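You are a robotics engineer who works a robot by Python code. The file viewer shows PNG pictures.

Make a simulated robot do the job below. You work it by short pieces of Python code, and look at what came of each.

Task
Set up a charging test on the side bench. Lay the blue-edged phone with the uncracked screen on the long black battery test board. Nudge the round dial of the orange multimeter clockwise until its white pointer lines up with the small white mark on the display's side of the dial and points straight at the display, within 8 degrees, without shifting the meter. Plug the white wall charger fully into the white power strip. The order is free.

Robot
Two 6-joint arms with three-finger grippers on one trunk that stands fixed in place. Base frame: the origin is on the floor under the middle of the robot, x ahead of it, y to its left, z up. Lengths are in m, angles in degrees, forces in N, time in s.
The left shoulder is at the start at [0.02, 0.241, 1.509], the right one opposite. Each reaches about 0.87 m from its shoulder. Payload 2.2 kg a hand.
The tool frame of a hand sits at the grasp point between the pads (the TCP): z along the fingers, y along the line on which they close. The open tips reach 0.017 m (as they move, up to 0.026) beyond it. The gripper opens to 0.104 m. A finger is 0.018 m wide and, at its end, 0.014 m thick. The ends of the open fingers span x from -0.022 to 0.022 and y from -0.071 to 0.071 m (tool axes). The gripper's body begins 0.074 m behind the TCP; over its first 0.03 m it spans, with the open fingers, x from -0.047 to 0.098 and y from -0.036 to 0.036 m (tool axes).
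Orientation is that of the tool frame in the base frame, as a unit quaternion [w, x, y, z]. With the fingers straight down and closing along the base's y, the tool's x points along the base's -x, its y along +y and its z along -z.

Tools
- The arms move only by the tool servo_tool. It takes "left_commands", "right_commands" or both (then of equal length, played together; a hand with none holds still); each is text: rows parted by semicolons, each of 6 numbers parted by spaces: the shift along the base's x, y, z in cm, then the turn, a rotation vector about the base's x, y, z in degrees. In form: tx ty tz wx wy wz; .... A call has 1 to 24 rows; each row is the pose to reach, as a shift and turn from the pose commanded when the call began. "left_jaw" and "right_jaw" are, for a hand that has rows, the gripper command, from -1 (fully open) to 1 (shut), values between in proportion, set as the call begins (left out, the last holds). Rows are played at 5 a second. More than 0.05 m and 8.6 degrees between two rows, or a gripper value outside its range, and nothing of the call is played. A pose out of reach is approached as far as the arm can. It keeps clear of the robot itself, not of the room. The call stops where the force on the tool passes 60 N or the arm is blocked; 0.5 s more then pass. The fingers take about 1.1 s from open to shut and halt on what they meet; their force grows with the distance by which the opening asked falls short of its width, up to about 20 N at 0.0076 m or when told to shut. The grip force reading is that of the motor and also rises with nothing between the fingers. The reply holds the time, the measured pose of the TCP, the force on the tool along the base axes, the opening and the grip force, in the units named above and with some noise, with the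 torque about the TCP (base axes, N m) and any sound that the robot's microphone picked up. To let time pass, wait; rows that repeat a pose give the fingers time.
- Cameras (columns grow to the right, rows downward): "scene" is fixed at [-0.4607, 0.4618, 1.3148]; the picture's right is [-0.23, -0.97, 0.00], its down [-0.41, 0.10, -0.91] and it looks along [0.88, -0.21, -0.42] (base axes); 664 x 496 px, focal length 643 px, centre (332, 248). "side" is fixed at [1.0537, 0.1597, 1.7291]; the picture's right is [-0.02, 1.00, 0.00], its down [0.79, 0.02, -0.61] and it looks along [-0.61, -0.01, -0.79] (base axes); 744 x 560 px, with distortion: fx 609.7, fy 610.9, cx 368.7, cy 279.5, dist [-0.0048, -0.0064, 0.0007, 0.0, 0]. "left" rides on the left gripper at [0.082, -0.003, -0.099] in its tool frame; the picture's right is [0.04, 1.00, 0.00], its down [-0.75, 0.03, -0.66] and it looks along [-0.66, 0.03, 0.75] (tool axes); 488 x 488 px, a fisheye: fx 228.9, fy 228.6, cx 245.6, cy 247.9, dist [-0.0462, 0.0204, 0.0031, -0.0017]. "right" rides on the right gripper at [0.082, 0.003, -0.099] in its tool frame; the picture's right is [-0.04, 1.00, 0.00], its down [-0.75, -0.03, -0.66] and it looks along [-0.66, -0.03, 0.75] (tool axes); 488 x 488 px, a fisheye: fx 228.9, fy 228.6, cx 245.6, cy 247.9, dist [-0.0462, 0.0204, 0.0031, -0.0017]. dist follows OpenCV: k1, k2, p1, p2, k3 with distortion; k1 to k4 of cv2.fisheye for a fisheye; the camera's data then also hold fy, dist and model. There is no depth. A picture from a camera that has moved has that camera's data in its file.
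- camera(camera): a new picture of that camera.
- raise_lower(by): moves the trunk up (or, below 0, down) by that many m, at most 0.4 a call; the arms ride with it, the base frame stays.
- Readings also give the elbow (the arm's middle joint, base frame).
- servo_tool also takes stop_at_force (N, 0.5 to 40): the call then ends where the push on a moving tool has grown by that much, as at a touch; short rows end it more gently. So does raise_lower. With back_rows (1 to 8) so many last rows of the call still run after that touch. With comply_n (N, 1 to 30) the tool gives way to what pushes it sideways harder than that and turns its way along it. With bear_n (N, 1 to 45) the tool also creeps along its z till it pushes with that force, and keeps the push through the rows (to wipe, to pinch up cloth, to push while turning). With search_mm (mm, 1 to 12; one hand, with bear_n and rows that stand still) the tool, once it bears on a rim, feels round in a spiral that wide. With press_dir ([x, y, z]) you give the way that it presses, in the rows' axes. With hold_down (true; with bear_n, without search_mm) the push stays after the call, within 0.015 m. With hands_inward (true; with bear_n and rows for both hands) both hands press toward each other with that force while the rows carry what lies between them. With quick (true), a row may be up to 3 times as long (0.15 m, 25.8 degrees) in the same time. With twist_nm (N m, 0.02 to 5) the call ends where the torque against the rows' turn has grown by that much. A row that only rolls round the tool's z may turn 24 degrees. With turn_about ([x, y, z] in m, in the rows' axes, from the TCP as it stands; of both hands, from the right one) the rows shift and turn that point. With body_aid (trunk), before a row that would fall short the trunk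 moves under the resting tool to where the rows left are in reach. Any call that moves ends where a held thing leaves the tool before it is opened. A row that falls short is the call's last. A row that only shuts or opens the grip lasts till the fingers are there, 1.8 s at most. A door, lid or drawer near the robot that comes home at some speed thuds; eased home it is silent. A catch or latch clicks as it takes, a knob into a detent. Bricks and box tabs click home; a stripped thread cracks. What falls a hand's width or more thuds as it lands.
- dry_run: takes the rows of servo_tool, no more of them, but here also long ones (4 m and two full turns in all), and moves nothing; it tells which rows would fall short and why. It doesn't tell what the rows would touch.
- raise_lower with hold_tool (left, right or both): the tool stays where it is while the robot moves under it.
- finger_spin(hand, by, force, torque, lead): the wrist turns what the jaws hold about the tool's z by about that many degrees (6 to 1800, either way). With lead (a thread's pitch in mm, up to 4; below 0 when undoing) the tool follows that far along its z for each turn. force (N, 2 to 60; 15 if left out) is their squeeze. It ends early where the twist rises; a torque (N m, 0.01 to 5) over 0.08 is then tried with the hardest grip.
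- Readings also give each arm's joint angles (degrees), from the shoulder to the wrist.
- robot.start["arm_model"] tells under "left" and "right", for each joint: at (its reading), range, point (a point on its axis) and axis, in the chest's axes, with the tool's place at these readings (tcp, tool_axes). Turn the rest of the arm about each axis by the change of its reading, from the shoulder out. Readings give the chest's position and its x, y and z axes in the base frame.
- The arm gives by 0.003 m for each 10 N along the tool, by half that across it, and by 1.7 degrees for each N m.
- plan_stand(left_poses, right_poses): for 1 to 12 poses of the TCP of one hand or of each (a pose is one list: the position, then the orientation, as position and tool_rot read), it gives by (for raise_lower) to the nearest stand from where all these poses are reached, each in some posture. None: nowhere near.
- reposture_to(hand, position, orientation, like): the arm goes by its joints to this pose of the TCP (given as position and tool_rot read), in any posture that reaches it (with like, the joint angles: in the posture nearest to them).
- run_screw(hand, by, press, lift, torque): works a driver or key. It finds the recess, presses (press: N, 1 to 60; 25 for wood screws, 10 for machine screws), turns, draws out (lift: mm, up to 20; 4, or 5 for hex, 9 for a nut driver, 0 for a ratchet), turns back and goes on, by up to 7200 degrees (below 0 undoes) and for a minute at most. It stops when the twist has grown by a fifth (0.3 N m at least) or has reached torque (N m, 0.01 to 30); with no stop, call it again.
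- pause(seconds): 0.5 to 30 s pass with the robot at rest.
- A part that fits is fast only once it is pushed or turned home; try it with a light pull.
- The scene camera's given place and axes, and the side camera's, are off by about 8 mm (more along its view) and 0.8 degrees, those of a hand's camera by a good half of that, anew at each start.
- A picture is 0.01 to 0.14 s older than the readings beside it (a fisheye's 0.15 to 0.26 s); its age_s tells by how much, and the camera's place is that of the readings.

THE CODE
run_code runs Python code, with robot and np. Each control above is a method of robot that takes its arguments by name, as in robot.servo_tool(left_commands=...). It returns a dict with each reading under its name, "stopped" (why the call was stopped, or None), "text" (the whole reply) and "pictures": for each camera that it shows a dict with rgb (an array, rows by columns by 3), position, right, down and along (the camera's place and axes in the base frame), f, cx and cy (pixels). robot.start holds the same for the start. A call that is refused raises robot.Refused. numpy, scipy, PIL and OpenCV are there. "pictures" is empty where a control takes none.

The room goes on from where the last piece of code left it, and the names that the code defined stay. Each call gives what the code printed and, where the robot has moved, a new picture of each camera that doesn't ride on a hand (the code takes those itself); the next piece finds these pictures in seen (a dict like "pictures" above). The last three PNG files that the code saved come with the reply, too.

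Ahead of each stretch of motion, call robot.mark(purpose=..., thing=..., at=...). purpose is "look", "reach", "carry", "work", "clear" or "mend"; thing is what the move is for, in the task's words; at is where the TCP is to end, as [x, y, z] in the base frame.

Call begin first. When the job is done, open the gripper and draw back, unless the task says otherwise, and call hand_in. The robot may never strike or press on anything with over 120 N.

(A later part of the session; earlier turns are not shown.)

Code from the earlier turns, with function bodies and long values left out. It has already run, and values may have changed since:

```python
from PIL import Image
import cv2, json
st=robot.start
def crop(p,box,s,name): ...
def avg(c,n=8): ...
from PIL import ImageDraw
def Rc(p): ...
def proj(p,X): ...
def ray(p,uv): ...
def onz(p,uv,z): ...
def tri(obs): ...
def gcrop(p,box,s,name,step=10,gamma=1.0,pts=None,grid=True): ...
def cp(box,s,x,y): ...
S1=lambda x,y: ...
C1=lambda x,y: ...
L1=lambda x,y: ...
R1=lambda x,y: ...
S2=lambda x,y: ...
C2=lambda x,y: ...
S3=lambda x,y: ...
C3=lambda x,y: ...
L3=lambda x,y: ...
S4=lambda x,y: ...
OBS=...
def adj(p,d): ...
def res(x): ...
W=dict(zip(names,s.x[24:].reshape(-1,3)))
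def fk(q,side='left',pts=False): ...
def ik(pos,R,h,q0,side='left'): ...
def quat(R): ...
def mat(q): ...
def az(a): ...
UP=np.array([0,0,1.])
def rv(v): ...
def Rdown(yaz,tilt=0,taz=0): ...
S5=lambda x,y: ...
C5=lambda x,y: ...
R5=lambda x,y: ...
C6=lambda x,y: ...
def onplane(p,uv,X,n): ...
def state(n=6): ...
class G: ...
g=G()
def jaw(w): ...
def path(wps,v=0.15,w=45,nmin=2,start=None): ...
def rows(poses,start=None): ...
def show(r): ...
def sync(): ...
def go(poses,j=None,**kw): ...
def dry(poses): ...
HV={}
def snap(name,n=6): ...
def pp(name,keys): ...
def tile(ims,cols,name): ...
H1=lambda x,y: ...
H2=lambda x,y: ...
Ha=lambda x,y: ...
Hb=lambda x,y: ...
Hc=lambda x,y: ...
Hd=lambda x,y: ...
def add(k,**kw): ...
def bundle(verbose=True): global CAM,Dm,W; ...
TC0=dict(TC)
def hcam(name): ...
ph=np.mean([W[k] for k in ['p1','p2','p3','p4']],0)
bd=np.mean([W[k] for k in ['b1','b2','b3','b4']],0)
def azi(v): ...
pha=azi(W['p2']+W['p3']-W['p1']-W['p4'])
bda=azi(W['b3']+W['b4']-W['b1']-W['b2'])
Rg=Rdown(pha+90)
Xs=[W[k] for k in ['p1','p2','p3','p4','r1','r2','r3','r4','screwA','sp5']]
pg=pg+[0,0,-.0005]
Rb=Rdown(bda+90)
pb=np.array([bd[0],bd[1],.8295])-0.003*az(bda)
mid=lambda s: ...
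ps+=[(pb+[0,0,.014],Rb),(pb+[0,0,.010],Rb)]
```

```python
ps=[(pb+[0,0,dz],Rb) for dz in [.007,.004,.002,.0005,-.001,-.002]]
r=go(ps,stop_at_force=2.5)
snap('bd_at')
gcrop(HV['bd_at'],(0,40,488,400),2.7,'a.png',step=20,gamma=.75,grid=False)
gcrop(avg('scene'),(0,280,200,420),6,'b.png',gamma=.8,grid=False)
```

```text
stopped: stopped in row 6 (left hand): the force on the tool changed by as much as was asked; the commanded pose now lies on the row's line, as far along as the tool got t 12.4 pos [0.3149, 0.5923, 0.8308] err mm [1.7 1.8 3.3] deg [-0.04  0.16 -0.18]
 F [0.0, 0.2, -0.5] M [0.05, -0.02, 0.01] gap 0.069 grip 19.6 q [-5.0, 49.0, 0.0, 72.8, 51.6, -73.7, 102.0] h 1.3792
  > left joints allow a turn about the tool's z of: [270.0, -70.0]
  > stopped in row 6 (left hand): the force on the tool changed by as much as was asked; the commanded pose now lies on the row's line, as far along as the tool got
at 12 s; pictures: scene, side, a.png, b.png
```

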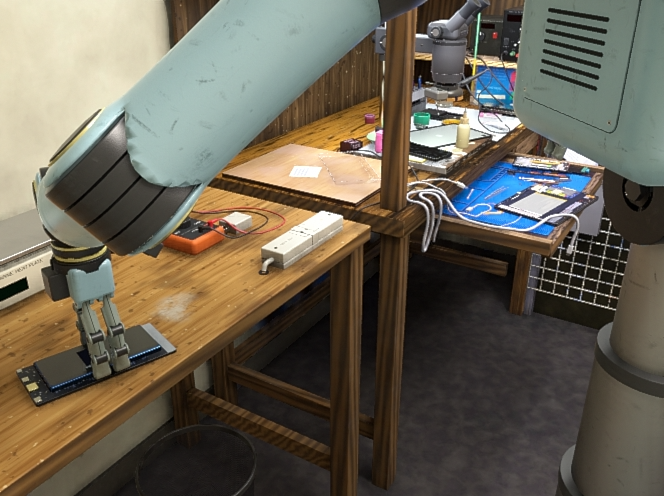

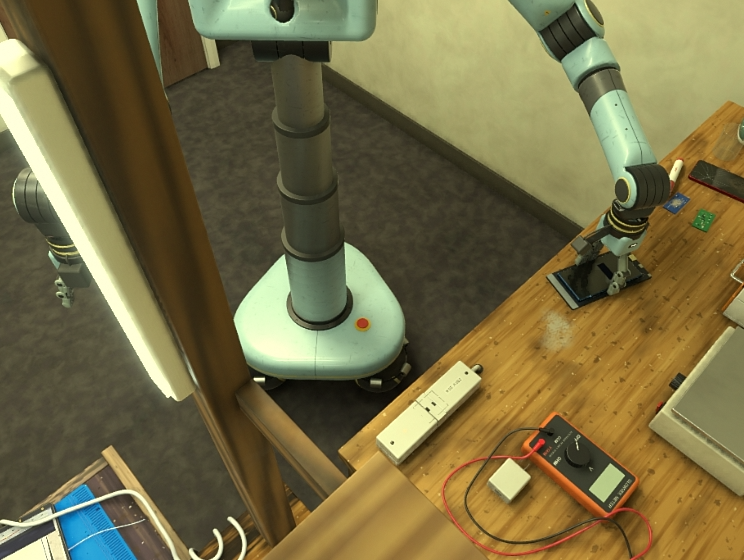

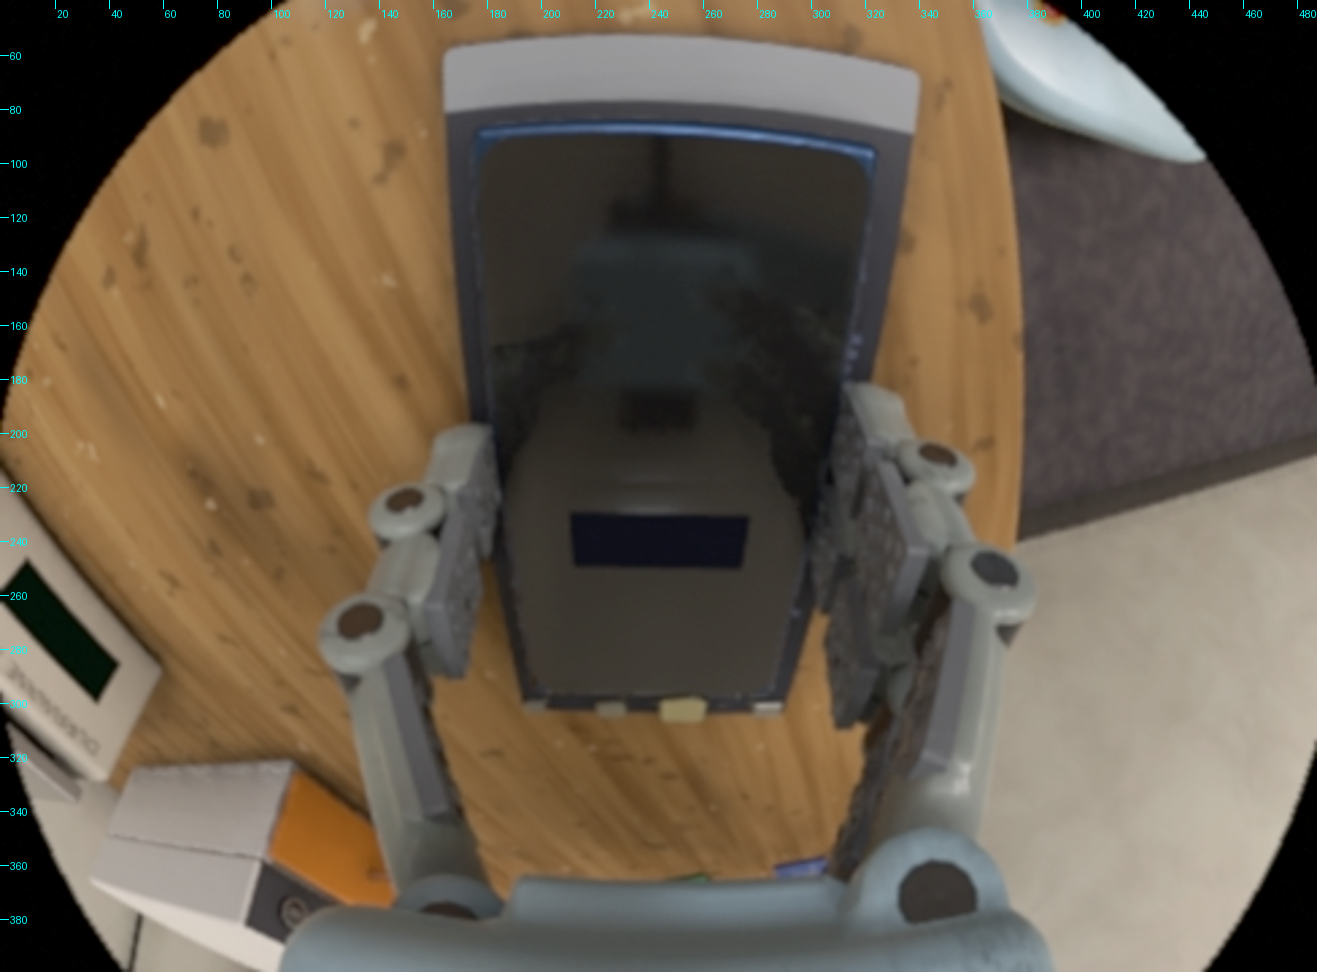

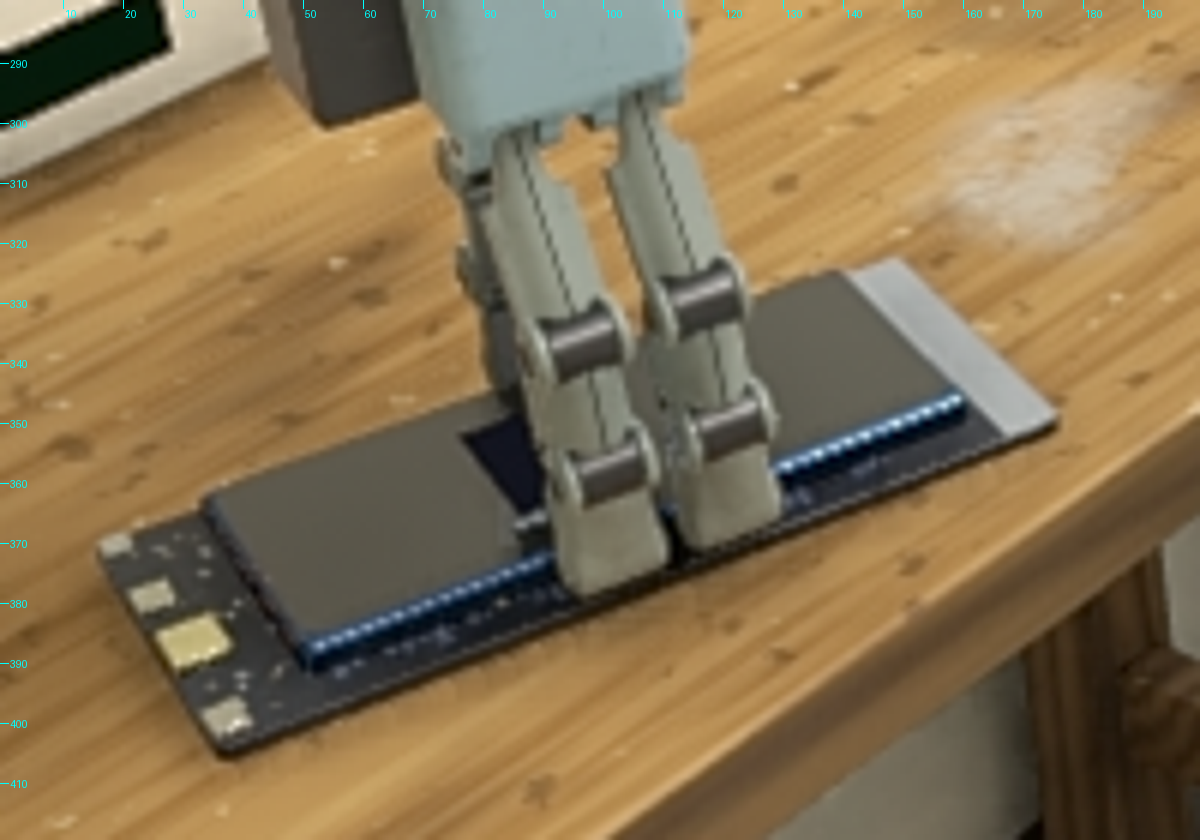

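```python
T,A=fk(g.q); print('fk err',T+[0,-.0007,g.h]-g.mp)
sd=CAM['side']
for nm,uv,z in [('red plug',S2(433,258),.841),('black plug foot',S2(490,200),.830),('dial',S2(691,338),.8425),('V',S2(776,447),.829)]:
    X=onz(sd,uv,z); print(nm,X,np.linalg.norm(X[:2]-W['dial'][:2]),azi(X-W['dial']))
dc=W['dial'].copy()
def elbow(q,h): return (fk(q,pts=True)[2][[3,5]]+[0,0,h]).round(3).tolist()
q0=[70,20,0,35,0,-90,0]
for h in [1.04,1.07,1.10]:
  for t in [14,15,16,17]:
    out=[]
    for d in [34,0,-34]:
        R=Rdown(109+d,t,19+d); p=np.array([dc[0],dc[1],.837])-R[:,2]*.025
        q,e=ik(p,R,h,q0); out.append((q.round().tolist(),round(float(e),1)))
    print(h,t,out)
cc=np.mean([W['ch%d'%i] for i in (1,2,3,4)],0); cpa=azi(W['ch1']+W['ch2']-W['ch3']-W['ch4']); print(cc,cpa,azi(W['ch2']+W['ch3']-W['ch1']-W['ch4']),np.linalg.norm(W['ch1']-W['ch2']),np.linalg.norm(W['ch1']-W['ch4']))
def Rch(rho,th,cpa):
    p=az(cpa); n=az(cpa-90)
    R=Rdown(cpa+90,th,cpa+180)
    return rv(np.cross(-UP,n)*rho)@R
for h in [1.04,1.07]:
  for rho,th in [(8,12.5),(8,14),(9,13),(10,11),(6,17),(11,10)]:
    R=Rch(rho,th,cpa); tip=np.array([cc[0],cc[1],.810])-.009*az(cpa); p=tip-R[:,2]*.0255
    q,e=ik(p,R,h,[70,10,0,30,0,-85,120]); print(h,rho,th,q.round(),round(e,1))
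# insertion
R=Rch(9,13,cpa); tip=np.array([cc[0],cc[1],.810])-.009*az(cpa); p=tip-R[:,2]*.0255
Ro=np.stack([az(cpa),-az(cpa-90),UP],1); po=np.array([cc[0],cc[1],.8105])+.025*az(cpa)
sl=(W['slot1']+W['slot2'])/2
Rt=np.stack([-UP,az(-45),-az(45)],1); print(np.linalg.det(Ro),np.linalg.det(Rt))
Ri=Rt@Ro.T@R; pi_=sl+Rt@Ro.T@(p-po); print(Ri,pi_)
for h in [1.06,1.1,1.15,1.2,1.25]:
  for dz in [0,.05]:
    for qs in ([30,-15,0,80,60,-70,150],[30,-15,0,80,-60,-70,100],[30,-15,0,80,90,70,-90]):
        q,e=ik(pi_+[0,0,dz],Ri,h,qs); print(h,dz,q.round(),round(e,1),elbow(q,h))
```

```text
fk err [ 0.0019 -0.0006  0.0039]
red plug [0.6667 0.4189 0.841 ] 0.05507780634623473 -108.80332681976421
black plug foot [0.6481 0.437  0.83  ] 0.04979659316405743 -136.87253101290943
dial [0.6845 0.4714 0.8425] 0.00036804588739859314 90.56689208679846
V [0.703  0.4898 0.829 ] 0.026429663554568206 45.44716964001526
1.04 14 [([80.0, 17.0, 0.0, 25.0, -5.0, -94.0, 36.0], 0.0), ([74.0, 20.0, 0.0, 36.0, 5.0, -97.0, 2.0], 0.0), ([80.0, 22.0, 0.0, 25.0, 12.0, -94.0, -35.0], 0.0)]
1.04 15 [([78.0, 17.0, 0.0, 29.0, -6.0, -95.0, 36.0], 0.0), ([73.0, 20.0, 0.0, 39.0, 6.0, -97.0, 2.0], 0.0), ([77.0, 23.0, 0.0, 29.0, 14.0, -95.0, -34.0], 0.0)]
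1.04 16 [([76.0, 17.0, 0.0, 32.0, -6.0, -96.0, 36.0], 0.0), ([71.0, 20.0, 0.0, 41.0, 6.0, -98.0, 2.0], 0.0), ([76.0, 23.0, 0.0, 32.0, 15.0, -96.0, -34.0], 0.0)]
1.04 17 [([75.0, 16.0, 0.0, 35.0, -6.0, -97.0, 36.0], 0.0), ([70.0, 21.0, 0.0, 44.0, 7.0, -98.0, 3.0], 0.0), ([74.0, 24.0, 0.0, 35.0, 17.0, -96.0, -33.0], 0.0)]
1.07 14 [([77.0, 17.0, 0.0, 26.0, -5.0, -92.0, 36.0], 0.0), ([71.0, 20.0, 0.0, 36.0, 6.0, -94.0, 2.0], 0.0), ([76.0, 22.0, 0.0, 26.0, 13.0, -91.0, -35.0], 0.0)]
1.07 15 [([75.0, 17.0, 0.0, 30.0, -5.0, -93.0, 37.0], 0.0), ([70.0, 20.0, 0.0, 39.0, 7.0, -95.0, 2.0], 0.0), ([74.0, 23.0, 0.0, 29.0, 15.0, -92.0, -34.0], 0.0)]
1.07 16 [([73.0, 17.0, 0.0, 33.0, -5.0, -94.0, 37.0], 0.0), ([68.0, 20.0, 0.0, 42.0, 7.0, -95.0, 3.0], 0.0), ([73.0, 23.0, 0.0, 32.0, 16.0, -93.0, -34.0], 0.0)]
1.07 17 [([72.0, 16.0, 0.0, 35.0, -5.0, -94.0, 37.0], 0.0), ([67.0, 21.0, 0.0, 44.0, 8.0, -95.0, 3.0], 0.0), ([71.0, 24.0, 0.0, 35.0, 18.0, -93.0, -33.0], 0.0)]
1.1 14 [([75.0, 17.0, 0.0, 25.0, -4.0, -89.0, 37.0], 0.0), ([69.0, 20.0, 0.0, 35.0, 7.0, -91.0, 2.0], 0.0), ([74.0, 22.0, 0.0, 24.0, 14.0, -88.0, -35.0], 0.0)]
1.1 15 [([73.0, 17.0, 0.0, 29.0, -4.0, -90.0, 37.0], 0.0), ([67.0, 20.0, 0.0, 38.0, 7.0, -92.0, 2.0], 0.0), ([72.0, 23.0, 0.0, 28.0, 16.0, -89.0, -35.0], 0.0)]
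1.1 16 [([71.0, 17.0, 0.0, 32.0, -4.0, -91.0, 37.0], 0.0), ([66.0, 20.0, 0.0, 41.0, 8.0, -92.0, 3.0], 0.0), ([70.0, 23.0, 0.0, 32.0, 17.0, -90.0, -34.0], 0.0)]
1.1 17 [([69.0, 16.0, 0.0, 34.0, -5.0, -91.0, 38.0], 0.0), ([64.0, 21.0, 0.0, 44.0, 8.0, -92.0, 3.0], 0.0), ([69.0, 24.0, 0.0, 34.0, 18.0, -90.0, -34.0], 0.0)]
[0.7165 0.3673 0.8207] 134.4655261047849 43.7640509286606 0.04256029566064291 0.04987711284290944
1.04 8 12.5 [ 78.  12.   0.  24.   9. -89. 123.] 0.0
1.04 8 14 [ 76.  13.   0.  28.  11. -90. 123.] 0.0
1.04 9 13 [ 75.  12.   0.  30.   9. -91. 123.] 0.0
1.04 10 11 [ 76.  11.   0.  29.   6. -90. 124.] 0.0
1.04 6 17 [ 76.  14.   0.  27.  15. -90. 122.] 0.0
1.04 11 10 [ 75.  11.   0.  30.   5. -91. 124.] 0.0
1.07 8 12.5 [ 76.  12.   0.  23.   9. -86. 123.] 0.0
1.07 8 14 [ 74.  13.   0.  27.  11. -87. 123.] 0.0
1.07 9 13 [ 73.  12.   0.  29.  10. -88. 123.] 0.0
1.07 10 11 [ 74.  11.   0.  28.   7. -87. 124.] 0.0
1.07 6 17 [ 74.  14.   0.  26.  15. -87. 122.] 0.0
1.07 11 10 [ 73.  11.   0.  29.   5. -88. 124.] 0.0
0.9999999999999998 1.0
[[-0.1322  0.809   0.5727]
 [-0.182  -0.5878  0.7883]
 [ 0.9744 -0.      0.225 ]] [0.592  0.2327 0.8592]
1.06 0 [  7. -23.   0. 117. -44. -34. 172.] 126.0 [[0.088, 0.107, 0.75], [0.368, 0.153, 0.894]]
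1.06 0 [  7. -23.   0. 117. -44. -34. 172.] 126.0 [[0.088, 0.107, 0.75], [0.368, 0.153, 0.894]]
1.06 0 [ 21. -23.   0.  79.  58.  57.  87.] 6.8 [[0.159, 0.107, 0.775], [0.474, 0.072, 0.805]]
1.06 0.05 [ 11. -23.   0. 119. -45. -36. 172.] 114.2 [[0.111, 0.107, 0.756], [0.376, 0.155, 0.926]]
1.06 0.05 [ 11. -23.   0. 119. -45. -36. 172.] 114.2 [[0.111, 0.107, 0.756], [0.376, 0.155, 0.926]]
1.06 0.05 [ 23. -23.   0.  84.  60.  54.  80.] 18.3 [[0.169, 0.107, 0.78], [0.48, 0.082, 0.846]]
1.1 0 [ 20. -22.   0.  74.  57.  60.  92.] 0.0 [[0.155, 0.11, 0.812], [0.471, 0.066, 0.811]]
1.1 0 [  4. -23.   0. 116. -43. -32. 172.] 136.5 [[0.072, 0.107, 0.787], [0.362, 0.15, 0.91]]
1.1 0 [ 20. -22.   0.  74.  57.  60.  92.] 0.0 [[0.155, 0.11, 0.812], [0.471, 0.066, 0.811]]
1.1 0.05 [  8. -23.   0. 118. -44. -34. 172.] 123.5 [[0.092, 0.107, 0.791], [0.37, 0.154, 0.94]]
1.1 0.05 [  8. -23.   0. 118. -44. -34. 172.] 123.5 [[0.092, 0.107, 0.791], [0.37, 0.154, 0.94]]
1.1 0.05 [ 21. -23.   0.  80.  58.  56.  85.] 9.3 [[0.161, 0.107, 0.816], [0.475, 0.074, 0.853]]
1.15 0 [ 21. -20.   0.  65.  55.  64. 100.] 0.0 [[0.161, 0.123, 0.859], [0.471, 0.066, 0.811]]
1.15 0 [  2. -19.   0. 112. -38. -30. 172.] 150.4 [[0.059, 0.131, 0.826], [0.361, 0.161, 0.922]]
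1.15 0 [ 21. -20.   0.  65.  55.  64. 100.] 0.0 [[0.161, 0.123, 0.859], [0.471, 0.066, 0.811]]
1.15 0.05 [ 20. -22.   0.  74.  57.  60.  92.] 0.0 [[0.155, 0.11, 0.862], [0.471, 0.066, 0.861]]
1.15 0.05 [  4. -23.   0. 116. -43. -32. 172.] 136.5 [[0.072, 0.107, 0.837], [0.362, 0.15, 0.96]]
1.15 0.05 [ 20. -22.   0.  74.  57.  60.  92.] 0.0 [[0.155, 0.11, 0.862], [0.471, 0.066, 0.861]]
1.2 0 [ 23. -18.   0.  52.  54.  70. 110.] 0.0 [[0.177, 0.135, 0.913], [0.471, 0.066, 0.812]]
1.2 0 [  0. -12.   0. 106. -28. -23. 172.] 163.5 [[0.051, 0.171, 0.864], [0.363, 0.183, 0.922]]
1.2 0 [ 23. -18.   0.  52.  54.  70. 110.] 0.0 [[0.177, 0.135, 0.913], [0.471, 0.066, 0.812]]
1.2 0.05 [ 21. -20.   0.  65.  55.  64. 100.] 0.0 [[0.161, 0.123, 0.909], [0.471, 0.066, 0.861]]
1.2 0.05 [  2. -19.   0. 112. -38. -30. 172.] 150.4 [[0.059, 0.131, 0.876], [0.361, 0.161, 0.972]]
1.2 0.05 [ 21. -20.   0.  65.  55.  64. 100.] 0.0 [[0.161, 0.123, 0.909], [0.471, 0.066, 0.861]]
1.25 0 [ 31. -16.   0.  30.  53.  78. 122.] 0.0 [[0.214, 0.146, 0.982], [0.471, 0.066, 0.812]]
1.25 0 [ 31. -16.   0.  30.  53.  78. 122.] 0.0 [[0.214, 0.146, 0.982], [0.471, 0.066, 0.812]]
1.25 0 [ 31. -16.   0.  30.  53.  78. 122.] 0.0 [[0.214, 0.146, 0.982], [0.471, 0.066, 0.812]]
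1.25 0.05 [ 23. -18.   0.  52.  54.  70. 110.] 0.0 [[0.177, 0.135, 0.963], [0.471, 0.066, 0.862]]
1.25 0.05 [  0. -12.   0. 106. -28. -23. 172.] 163.5 [[0.051, 0.171, 0.914], [0.363, 0.183, 0.972]]
1.25 0.05 [ 23. -18.   0.  52.  54.  70. 110.] 0.0 [[0.177, 0.135, 0.963], [0.471, 0.066, 0.862]]
at 12 s; pictures: none, as the robot has not moved
```

```python
g.p=np.array([pb[0],pb[1],.830]); g.R=Rb
p0=g.p.copy()
robot.mark(purpose='clear',thing='blue-edged phone',at=(p0+[0,0,.035]).tolist())
r=go([(p0,Rb),(p0,Rb),(p0+[0,0,.002],Rb),(p0+[0,0,.015],Rb),(p0+[0,0,.035],Rb)],jaw(.084))
snap('bd_up')
R1d=Rdown(143,15,53); pre=np.array([.615,.44,.92])
ps=path([([.45,.52,.905],Rdown(176,7,53)),(pre,R1d)])
dry(ps)
if abs(r['left_finger_gap']-.084)<.004:
    robot.mark(purpose='reach',thing='round dial of the orange multimeter',at=[.6806,.4658,.861])
    r=go(ps,jaw(.054))
    snap('dial_pre')
    gcrop(HV['dial_pre'],(0,0,488,400),2.7,'a.png',step=20,gamma=.85,grid=False)
gcrop(avg('scene'),(0,280,200,420),6,'b.png',gamma=.8,grid=False)
```

```text
stopped: None t 14.1 pos [0.313, 0.592, 0.8671] err mm [-0.2  1.5  2.1] deg [ 0.16  0.04 -0.18]
 F [-0.4, 0.0, -0.4] M [0.0, -0.03, -0.04] gap 0.0845 grip 0.1 q [-9.0, 54.8, 0.0, 79.8, 56.6, -75.0, 106.9] h 1.3792
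  > left joints allow a turn about the tool's z of: [280.0, -60.0]
every row is in reach
stopped: None t 17.3 pos [0.6151, 0.4411, 0.9212] err mm [0.1 1.1 1.2] deg [ 0.1   0.29 -0.14]
 F [-0.2, -0.4, 0.4] M [0.02, 0.01, 0.03] gap 0.0536 grip 0.1 q [44.2, 15.3, 0.0, 44.4, 0.6, -78.4, 43.0] h 1.3792
  > left joints allow a turn about the tool's z of: [210.0, -130.0]
at 17 s; pictures: scene, side, a.png, b.png
```

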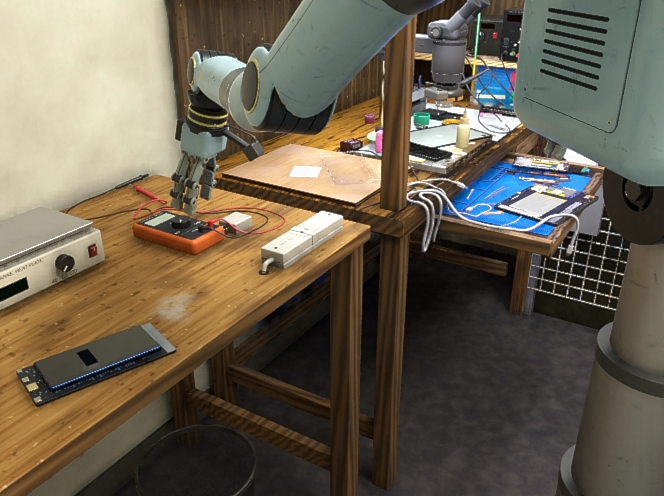

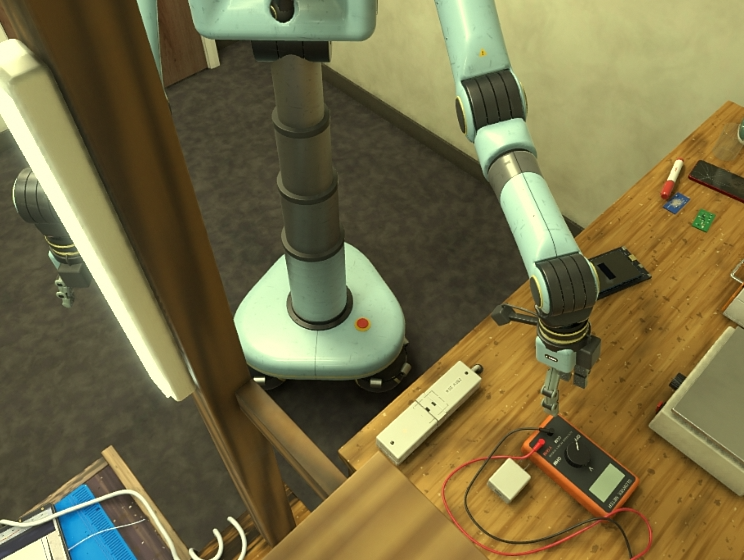

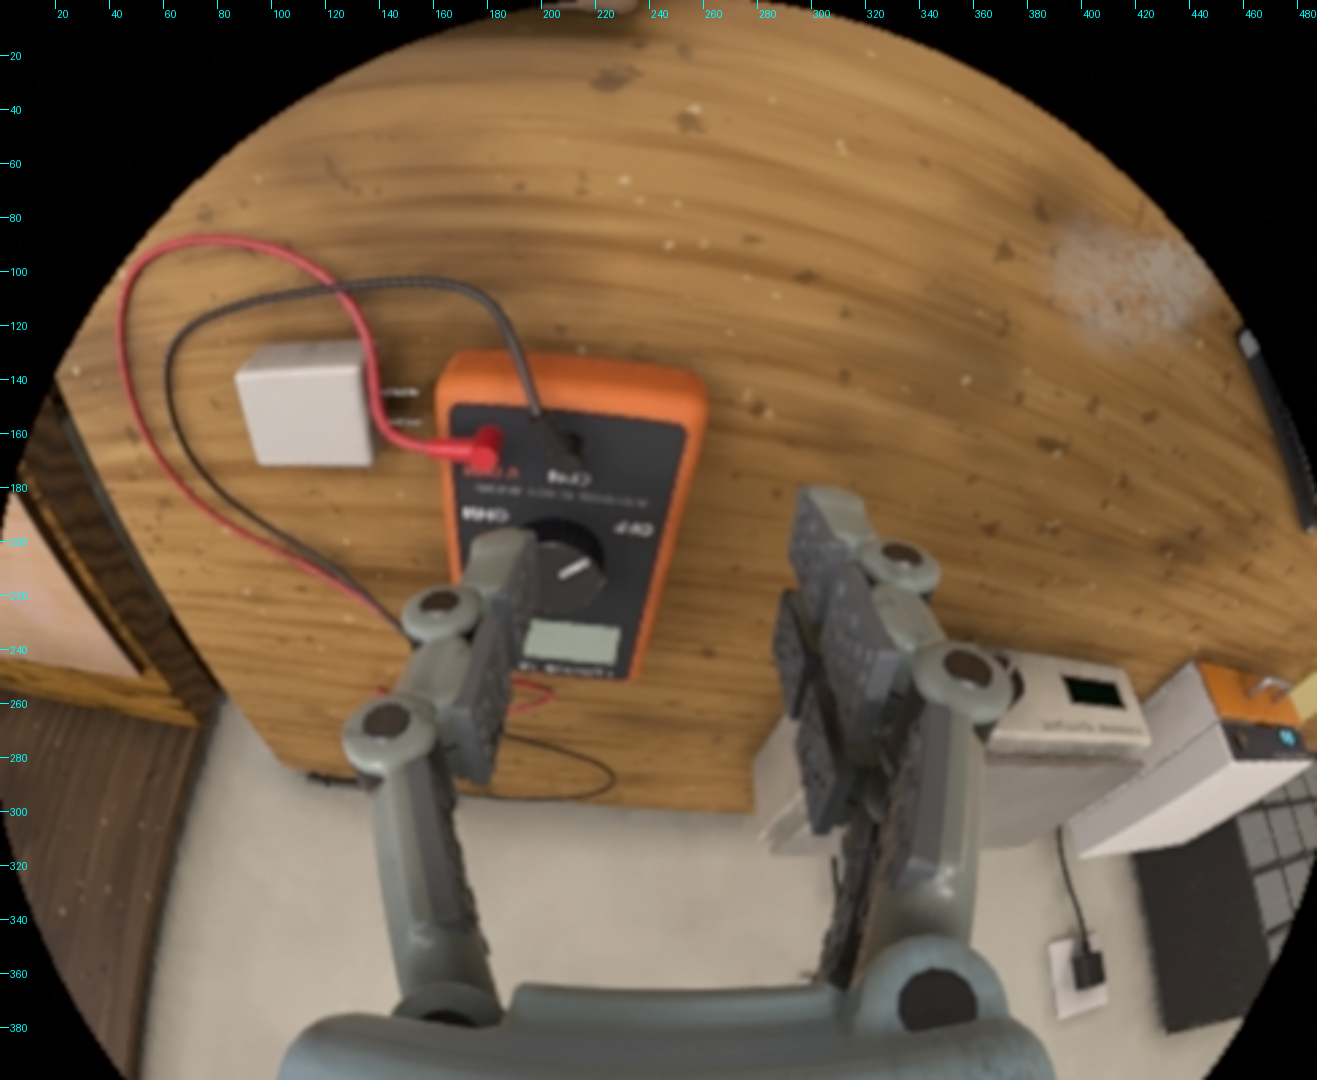

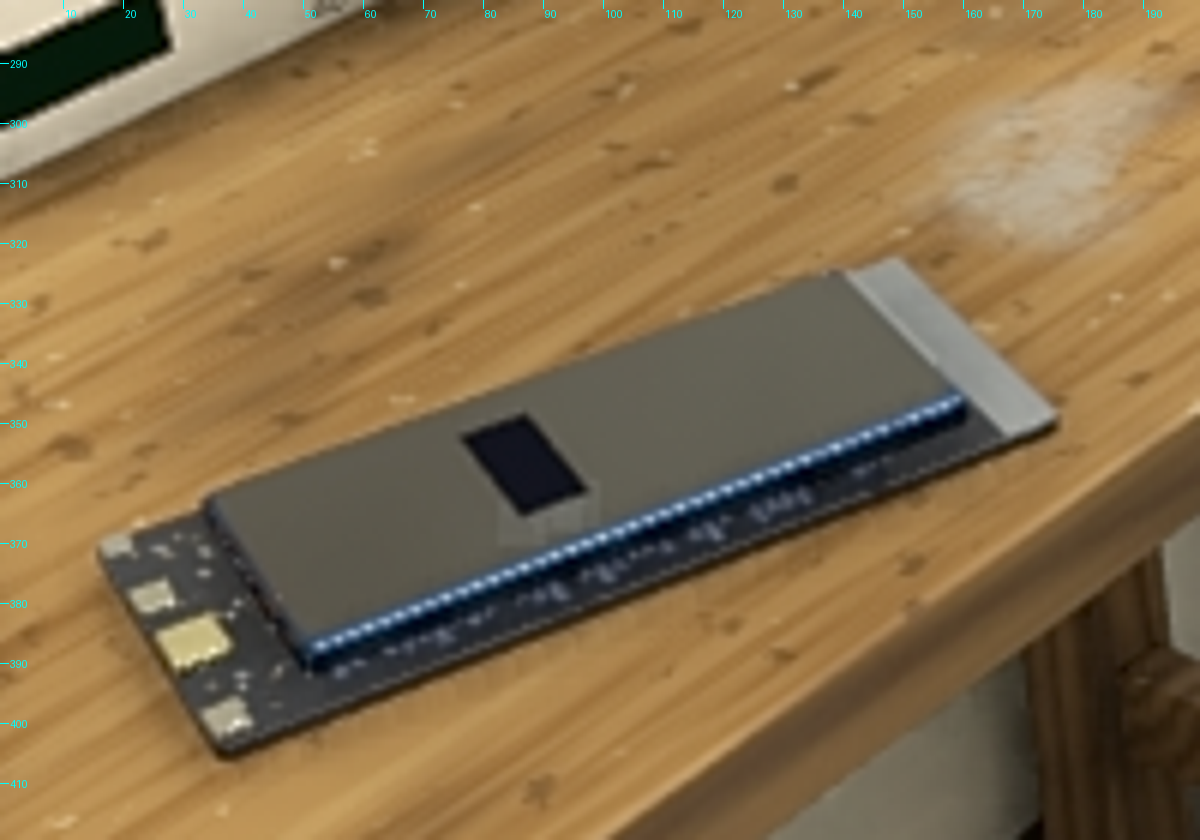

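```python
r=robot.raise_lower(by=-0.31,hold_tool='left'); show(r); print(r['right_position'],r['right_contact_force'])
snap('dial_pre2')
gcrop(HV['dial_pre'],(70,90,280,260),6,'a.png',gamma=.75,grid=False,pts=proj(hcam('dial_pre'),[W[k] for k in ['ch1','ch2','ch3','ch4','d1','d2','d3','d4','dial']]))
gcrop(HV['dial_pre2'],(70,90,280,260),6,'b.png',gamma=.75,grid=False)
```

```text
stopped: None t 20.9 pos [0.6153, 0.4421, 0.9223] err mm [0.3 2.1 2.3] deg [ 0.1   0.29 -0.14]
 F [1.0, 0.5, -0.1] M [0.0, 0.01, 0.02] gap 0.0536 grip 0.1 q [53.3, 19.8, 0.0, 73.3, 3.6, -112.2, 40.6] h 1.1688
  > left hand out of reach, approached as far as the arm can: row 1
[0.5089, -0.2402, 0.7536] [-0.2, 0.4, 0.2]
at 21 s; pictures: scene, side, a.png, b.png
```

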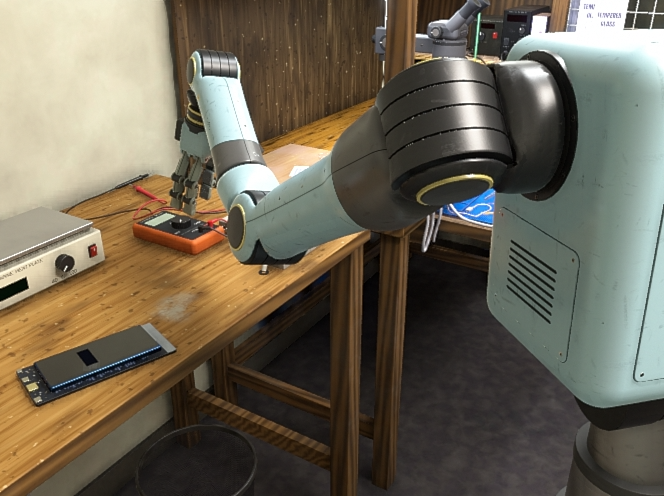

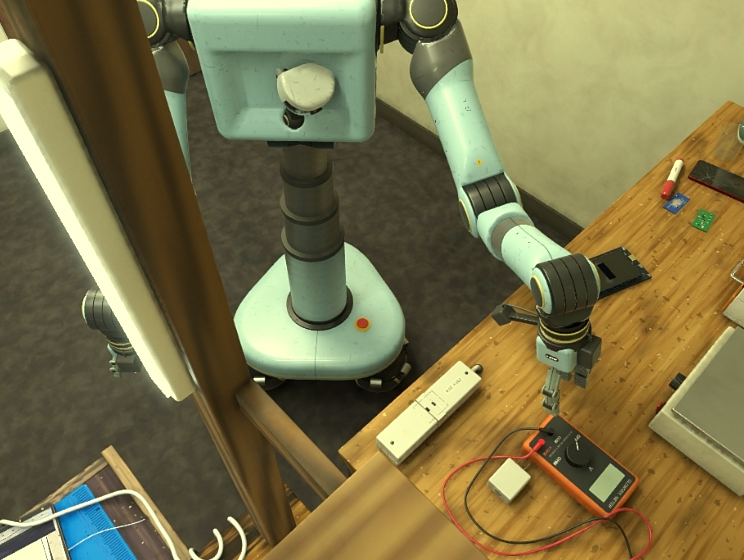

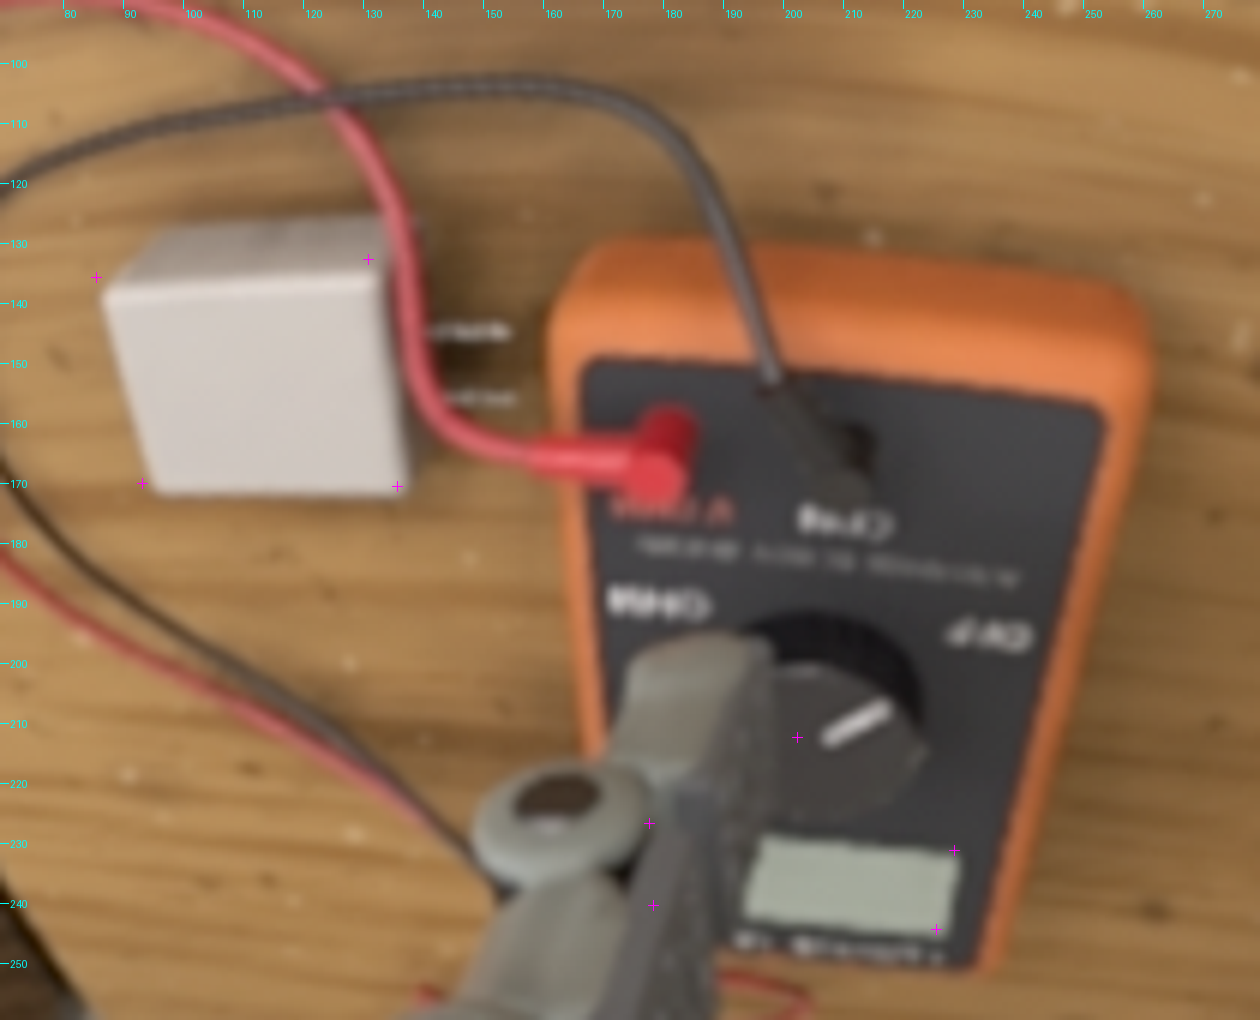

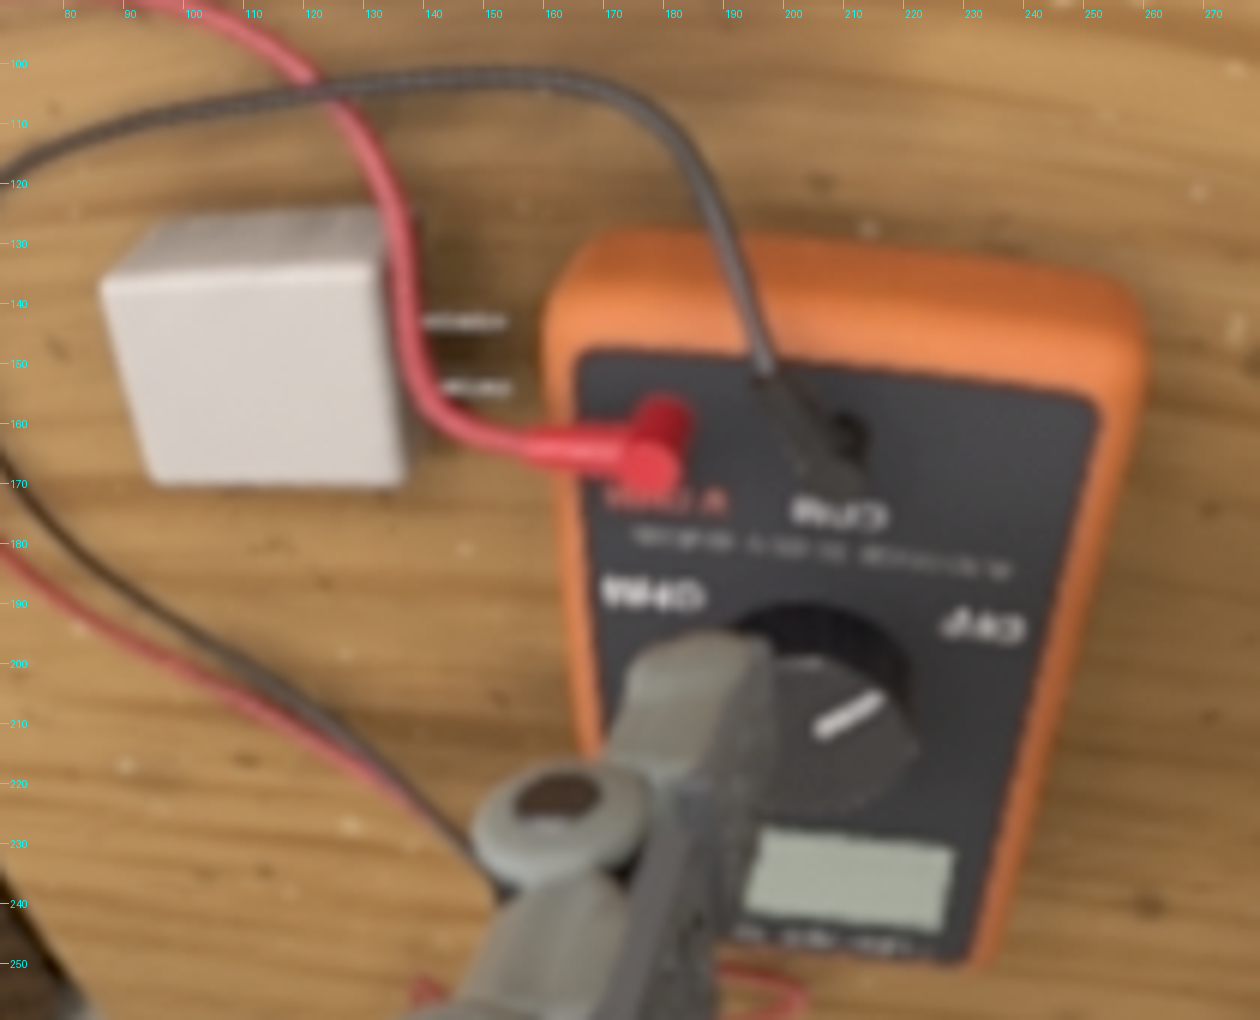

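```python
H3=lambda x,y:cp((70,90),6,x,y); H4=lambda x,y:cp((0,40),2.7,x,y)
del OBS['sp3']
add('ch1',dial_pre=H3(380,278),dial_pre2=H3(375,266)); add('ch2',dial_pre=H3(410,494),dial_pre2=H3(406,488)); add('ch3',dial_pre=H3(153,494),dial_pre2=H3(150,486)); add('ch4',dial_pre=H3(101,295),dial_pre2=H3(99,284))
add('d1',dial_pre=H3(961,855),dial_pre2=H3(956,847)); add('d2',dial_pre=H3(944,938),dial_pre2=H3(939,932))
add('ptr_in',dial_pre=H3(824,742),dial_pre2=H3(816,734)); add('ptr_out',dial_pre=H3(891,707),dial_pre2=H3(884,697))
add('OHM',dial_pre=H3(660,603),dial_pre2=H3(654,595),side=S2(541,393),scene=C2(651,252),ph_hi=Hc(238,962))
add('OFF',dial_pre=H3(989,635),dial_pre2=H3(983,626),side=S2(683,228),scene=C2(470,338),ph_hi=Hc(412,967),ph_lo=Hd(1071,1050))
add('screwA',ph_at=H4(209,573)); add('slot1',ph_at=H4(44,564)); add('slot2',ph_at=H4(24,566))
add('r1',ph_at=H4(745,512)); add('r2',ph_at=H4(739,564)); add('r3',ph_at=H4(572,561)); add('r4',ph_at=H4(569,508))
add('b1',bd_hi=H4(895,71),bd_at=H4(921,70)); add('b2',bd_hi=H4(453,54),bd_at=H4(443,48))
bundle()
# leads: match side-picture points against curves in the hand and scene pictures
redS=[S2(380,315),S2(345,350),S2(300,369),S2(250,367),S2(205,361),S2(150,360),S2(100,363),S2(50,368),S2(5,375)]
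redH=np.array([H3(*a) for a in [(640,462),(535,455),(470,438),(430,400),(412,340),(405,270),(393,200),(365,140),(325,97),(270,50),(200,10)]])
redC=np.array([C2(*a) for a in [(780,240),(830,224),(865,217),(905,232),(950,265),(1000,305),(1050,332),(1100,342),(1180,344),(1255,337)]])
def dpoly(q,Pl):
    a=Pl[:-1]; b=Pl[1:]; t=np.clip(((q-a)*(b-a)).sum(1)/((b-a)**2).sum(1),0,1); return np.linalg.norm(a+t[:,None]*(b-a)-q,axis=1).min()
cc=np.mean([W['ch%d'%i] for i in (1,2,3,4)],0); cpa=azi(W['ch1']+W['ch2']-W['ch3']-W['ch4']); print(cc,cpa)
RED=[]
for uv in redS:
    zs=np.arange(.798,.86,.0005); e=[np.hypot(dpoly(proj(CAM['dial_pre'],onz(CAM['side'],uv,z))[0],redH),dpoly(proj(CAM['scene'],onz(CAM['side'],uv,z))[0],redC)) for z in zs]
    X=onz(CAM['side'],uv,zs[np.argmin(e)]); RED.append(X); print(X,'e %.1f'%min(e),'p %.1f n %.1f'%((X-cc)@az(cpa)*1000,(X-cc)@az(cpa-90)*1000))
for a in [(740,680),(700,735),(660,800),(620,860),(603,920)]:
    X=onz(CAM['side'],S1(*a),.806); print('black p %.1f n %.1f'%((X-cc)@az(cpa)*1000,(X-cc)@az(cpa-90)*1000))
```

```text
rms 0.6037948490366765
side [ 0.  -4.  -0.5] [-0.03  0.35  0.02]
scene [ 5.5 -4.5  4.1] [-0.66 -0.07 -0.07]
left [ 0.8  5.3 10.3] [0.18 0.18 0.27]
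right [-1.6  2.  -0.4] [-0.59 -0.19 -0.14]
start [ 0.1 -0.2 -0.1] [-0.04  0.09 -0.02]
ph_hi [-0.3 -0.2  0.4] [ 0.06  0.08 -0.07]
ph_lo [-0.2  0.6  1.3] [ 0.   -0.02  0.01]
ph_at [ 0.6  0.1 -0.5] [-0.    0.01  0.01]
bd_hi [ 0.7 -0.2 -0.4] [0.04 0.02 0.06]
bd_at [-0.4  0.3  0.7] [-0.05 -0.02 -0.03]
dial_pre [-1.1 -0.3 -0. ] [ 0.01 -0.13  0.04]
dial_pre2 [ 0.4  0.2 -0.8] [ 0.   -0.    0.04]
screwA [0.5457 0.316  0.8344] maxres 0.3
screwB [0.6704 0.1916 0.8341] maxres 0.2
slot1 [0.603  0.2587 0.8337] maxres 0.2
slot2 [0.6132 0.2488 0.8341] maxres 0.4
st1 [0.5205 0.3066 0.8329] maxres 0.5
st2 [0.5552 0.3408 0.8329] maxres 0.6
st3 [0.6954 0.2008 0.834 ] maxres 0.3
st4 [0.6607 0.1661 0.8319] maxres 0.5
ch1 [0.6856 0.3725 0.8236] maxres 0.7
ch2 [0.7156 0.4021 0.8236] maxres 0.5
ch3 [0.7509 0.3653 0.8248] maxres 0.3
ch4 [0.7215 0.3369 0.8241] maxres 0.7
d1 [0.6945 0.5233 0.832 ] maxres 0.5
d2 [0.7137 0.5418 0.8328] maxres 0.5
d3 [0.7551 0.4998 0.8338] maxres 0.5
d4 [0.7363 0.4819 0.8328] maxres 0.7
b1 [0.3139 0.4917 0.8066] maxres 0.5
b2 [0.3921 0.5295 0.8072] maxres 0.4
b3 [0.311  0.697  0.8082] maxres 0.4
b4 [0.2334 0.6598 0.807 ] maxres 0.7
gold [0.2671 0.6694 0.8098] maxres 0.3
p1 [0.3866 0.3574 0.8096] maxres 0.3
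p2 [0.4907 0.4623 0.8093] maxres 0.8
p3 [0.5406 0.4124 0.8097] maxres 0.4
p4 [0.4357 0.3081 0.8108] maxres 0.5
dial [0.686  0.4727 0.8458] maxres 0.4
ptr_in [0.6816 0.4724 0.8475] maxres 0.3
ptr_out [0.6684 0.4733 0.8465] maxres 0.3
V [0.7042 0.4923 0.8315] maxres 0.3
r1 [0.4553 0.4044 0.8115] maxres 1.3
r2 [0.4655 0.4146 0.8123] maxres 0.9
r3 [0.4934 0.387  0.8121] maxres 0.8
r4 [0.4829 0.3767 0.8114] maxres 0.7
sp1 [0.608  0.1802 0.802 ] maxres 0.2
sp4 [0.3594 0.4823 0.8033] maxres 0.1
sp5 [0.4236 0.4104 0.8019] maxres 0.5
OHM [0.6934 0.443  0.8319] maxres 0.4
OFF [0.6553 0.4805 0.8324] maxres 0.4
[0.7184 0.3692 0.824 ] 134.5433403108344
[0.6796 0.4084 0.8395] e 0.2 p 55.1 n -0.2
[0.6869 0.4002 0.8375] e 0.4 p 44.2 n -0.8
[0.6895 0.3909 0.833 ] e 0.2 p 35.7 n -5.3
[0.6867 0.3817 0.8265] e 0.3 p 31.1 n -13.8
[0.6829 0.3735 0.82  ] e 0.5 p 27.9 n -22.3
[0.6799 0.363  0.8125] e 0.4 p 22.5 n -31.8
[0.6791 0.3527 0.808 ] e 0.1 p 15.8 n -39.6
[0.6797 0.3417 0.806 ] e 0.3 p 7.6 n -46.9
[0.6809 0.3318 0.8045] e 0.3 p -0.4 n -53.0
black p 8.0 n -44.8
black p -10.9 n -42.4
black p -31.5 n -38.4
black p -50.6 n -35.4
black p -65.1 n -28.4
at 21 s; pictures: none, as the robot has not moved
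```

```python
for v,p in HV.items(): print(v,(p['tR'].T@(p['position']-p['tp'])*1000).round(1))
TC=adj(TC0,Dm); print(TC['position'])
T0=np.array(st['left_position']); T0b=HV['start']['position']-HV['start']['tR']@np.array([.082,-.0033,-.0993]); T0=(T0+T0b)/2
for nm,uv,x in [('j1',(333,556),-.026),('j2',(185,748),-.024),('j3',(157,896),-.024),('tip in',(194,1047),-.022),('tip low',(165,1043),-.022),('t j2',(748,701),-.011),('t j3',(806,836),-.011),('t tip',(812,981),-.009),('body',(440,569),-.026),('knuckle low',(330,593),-.026)]:
    print(nm,(onplane(CAM['scene'],C6(*uv),T0+[x,0,0],[1,0,0])-T0)*1000)
for gap,f_,pts in [(.104,lambda x,y:cp((0,0),2,x,y),[(695,745,.024),(787,525,.024),(761,438,.024),(708,385,.022),(219,563,.011),(232,470,.011),(283,410,.009)]),(.069,H4,[(937,901,.024),(994,569,.024),(937,455,.024),(850,383,.022),(361,621,.011),(405,500,.011),(486,425,.009)]),(.0536,lambda x,y:cp((0,0),2.7,x,y),[(937,1008,.024),(967,669,.024),(902,555,.024),(802,487,.022),(386,720,.011),(439,602,.011),(532,530,.009)])]:
    print(gap,[tuple((onplane(TC,f_(x,y),[xx,0,0],[1,0,0])[1:]*1000).round(1).tolist()) for x,y,xx in pts])
```

```text
start [ 80.2  -3.3 -99.3]
ph_hi [ 82.5  -3.7 -99.8]
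ph_lo [ 81.6  -4.  -99.2]
ph_at [ 80.4  -3.7 -99.9]
ph_grip [ 80.3  -3.6 -99.9]
bd_hi [ 81.9  -5.4 -99.5]
bd_at [ 82.1  -3.9 -98.5]
bd_up [ 82.1  -4.8 -97.6]
dial_pre [ 82.   -2.4 -99.6]
dial_pre2 [ 81.8  -4.  -97.7]
[ 0.0713 -0.0021 -0.095 ]
j1 [-26.      21.9271  80.9638]
j2 [-24.      53.9184  45.4903]
j3 [-24.      63.2191  16.7938]
tip in [-22.      60.9415 -14.9715]
tip low [-22.      66.2722 -13.7099]
t j2 [-11.     -53.3787  45.2065]
t j3 [-11.     -62.6763  16.7798]
t tip [ -9.     -61.5945 -14.7105]
body [-26.       2.6796  77.5528]
knuckle low [-26.      23.3578  74.0482]
0.104 [(22.5, -81.9), (53.4, -46.0), (62.9, -16.8), (61.6, 13.1), (-51.9, -46.4), (-62.1, -17.6), (-60.5, 13.9)]
0.069 [(22.3, -82.2), (44.3, -39.8), (46.7, -10.2), (39.6, 21.8), (-43.2, -39.6), (-45.9, -9.6), (-38.2, 21.8)]
0.0536 [(22.3, -82.1), (40.4, -38.3), (40.4, -8.6), (28.9, 21.5), (-39.7, -37.5), (-39.7, -7.8), (-28.0, 23.0)]
at 21 s; pictures: none, as the robot has not moved
```

```python
def rect(p,c,half,z,px=600,a=45,gamma=.6,circ=None,marks=None):
    # picture up = azimuth a, seen from above
    e_up=az(a); e_r=az(a-90); s=(np.arange(px)+.5)/px*2*half-half
    U,V=np.meshgrid(s,-s); X=np.array([c[0],c[1],z])+U[...,None]*e_r+V[...,None]*e_up
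    uv=proj(p,X.reshape(-1,3)).reshape(px,px,2).astype(np.float32)
    im=cv2.remap(p['rgb'],uv[...,0],uv[...,1],cv2.INTER_CUBIC)
    im=Image.fromarray((255*(im/255.)**gamma).astype(np.uint8)); d=ImageDraw.Draw(im); k=px/2/half
    d.line([px/2-6,px/2,px/2+6,px/2],fill=(0,255,255)); d.line([px/2,px/2-6,px/2,px/2+6],fill=(0,255,255))
    if circ:
        for t in range(0,360,15):
            x,y=px/2+circ*k*np.cos(np.radians(t)),px/2+circ*k*np.sin(np.radians(t)); d.rectangle([x-1,y-1,x+1,y+1],fill=(0,255,255))
    return im
dc=W['dial'].copy()
ma=azi(np.mean([W['d%d'%i] for i in (1,2,3,4)],0)-dc); print(ma,azi(W['d1']+W['d2']-W['d3']-W['d4'])-90,azi(W['ptr_out']-W['ptr_in']))
tile([rect(CAM[v],dc,.035,.8462,circ=.019) for v in ['side','dial_pre','dial_pre2','scene']],2,'a.png')
```

```text
45.08627734438685 44.96022882982834 176.357840407055
at 21 s; pictures: a.png
```

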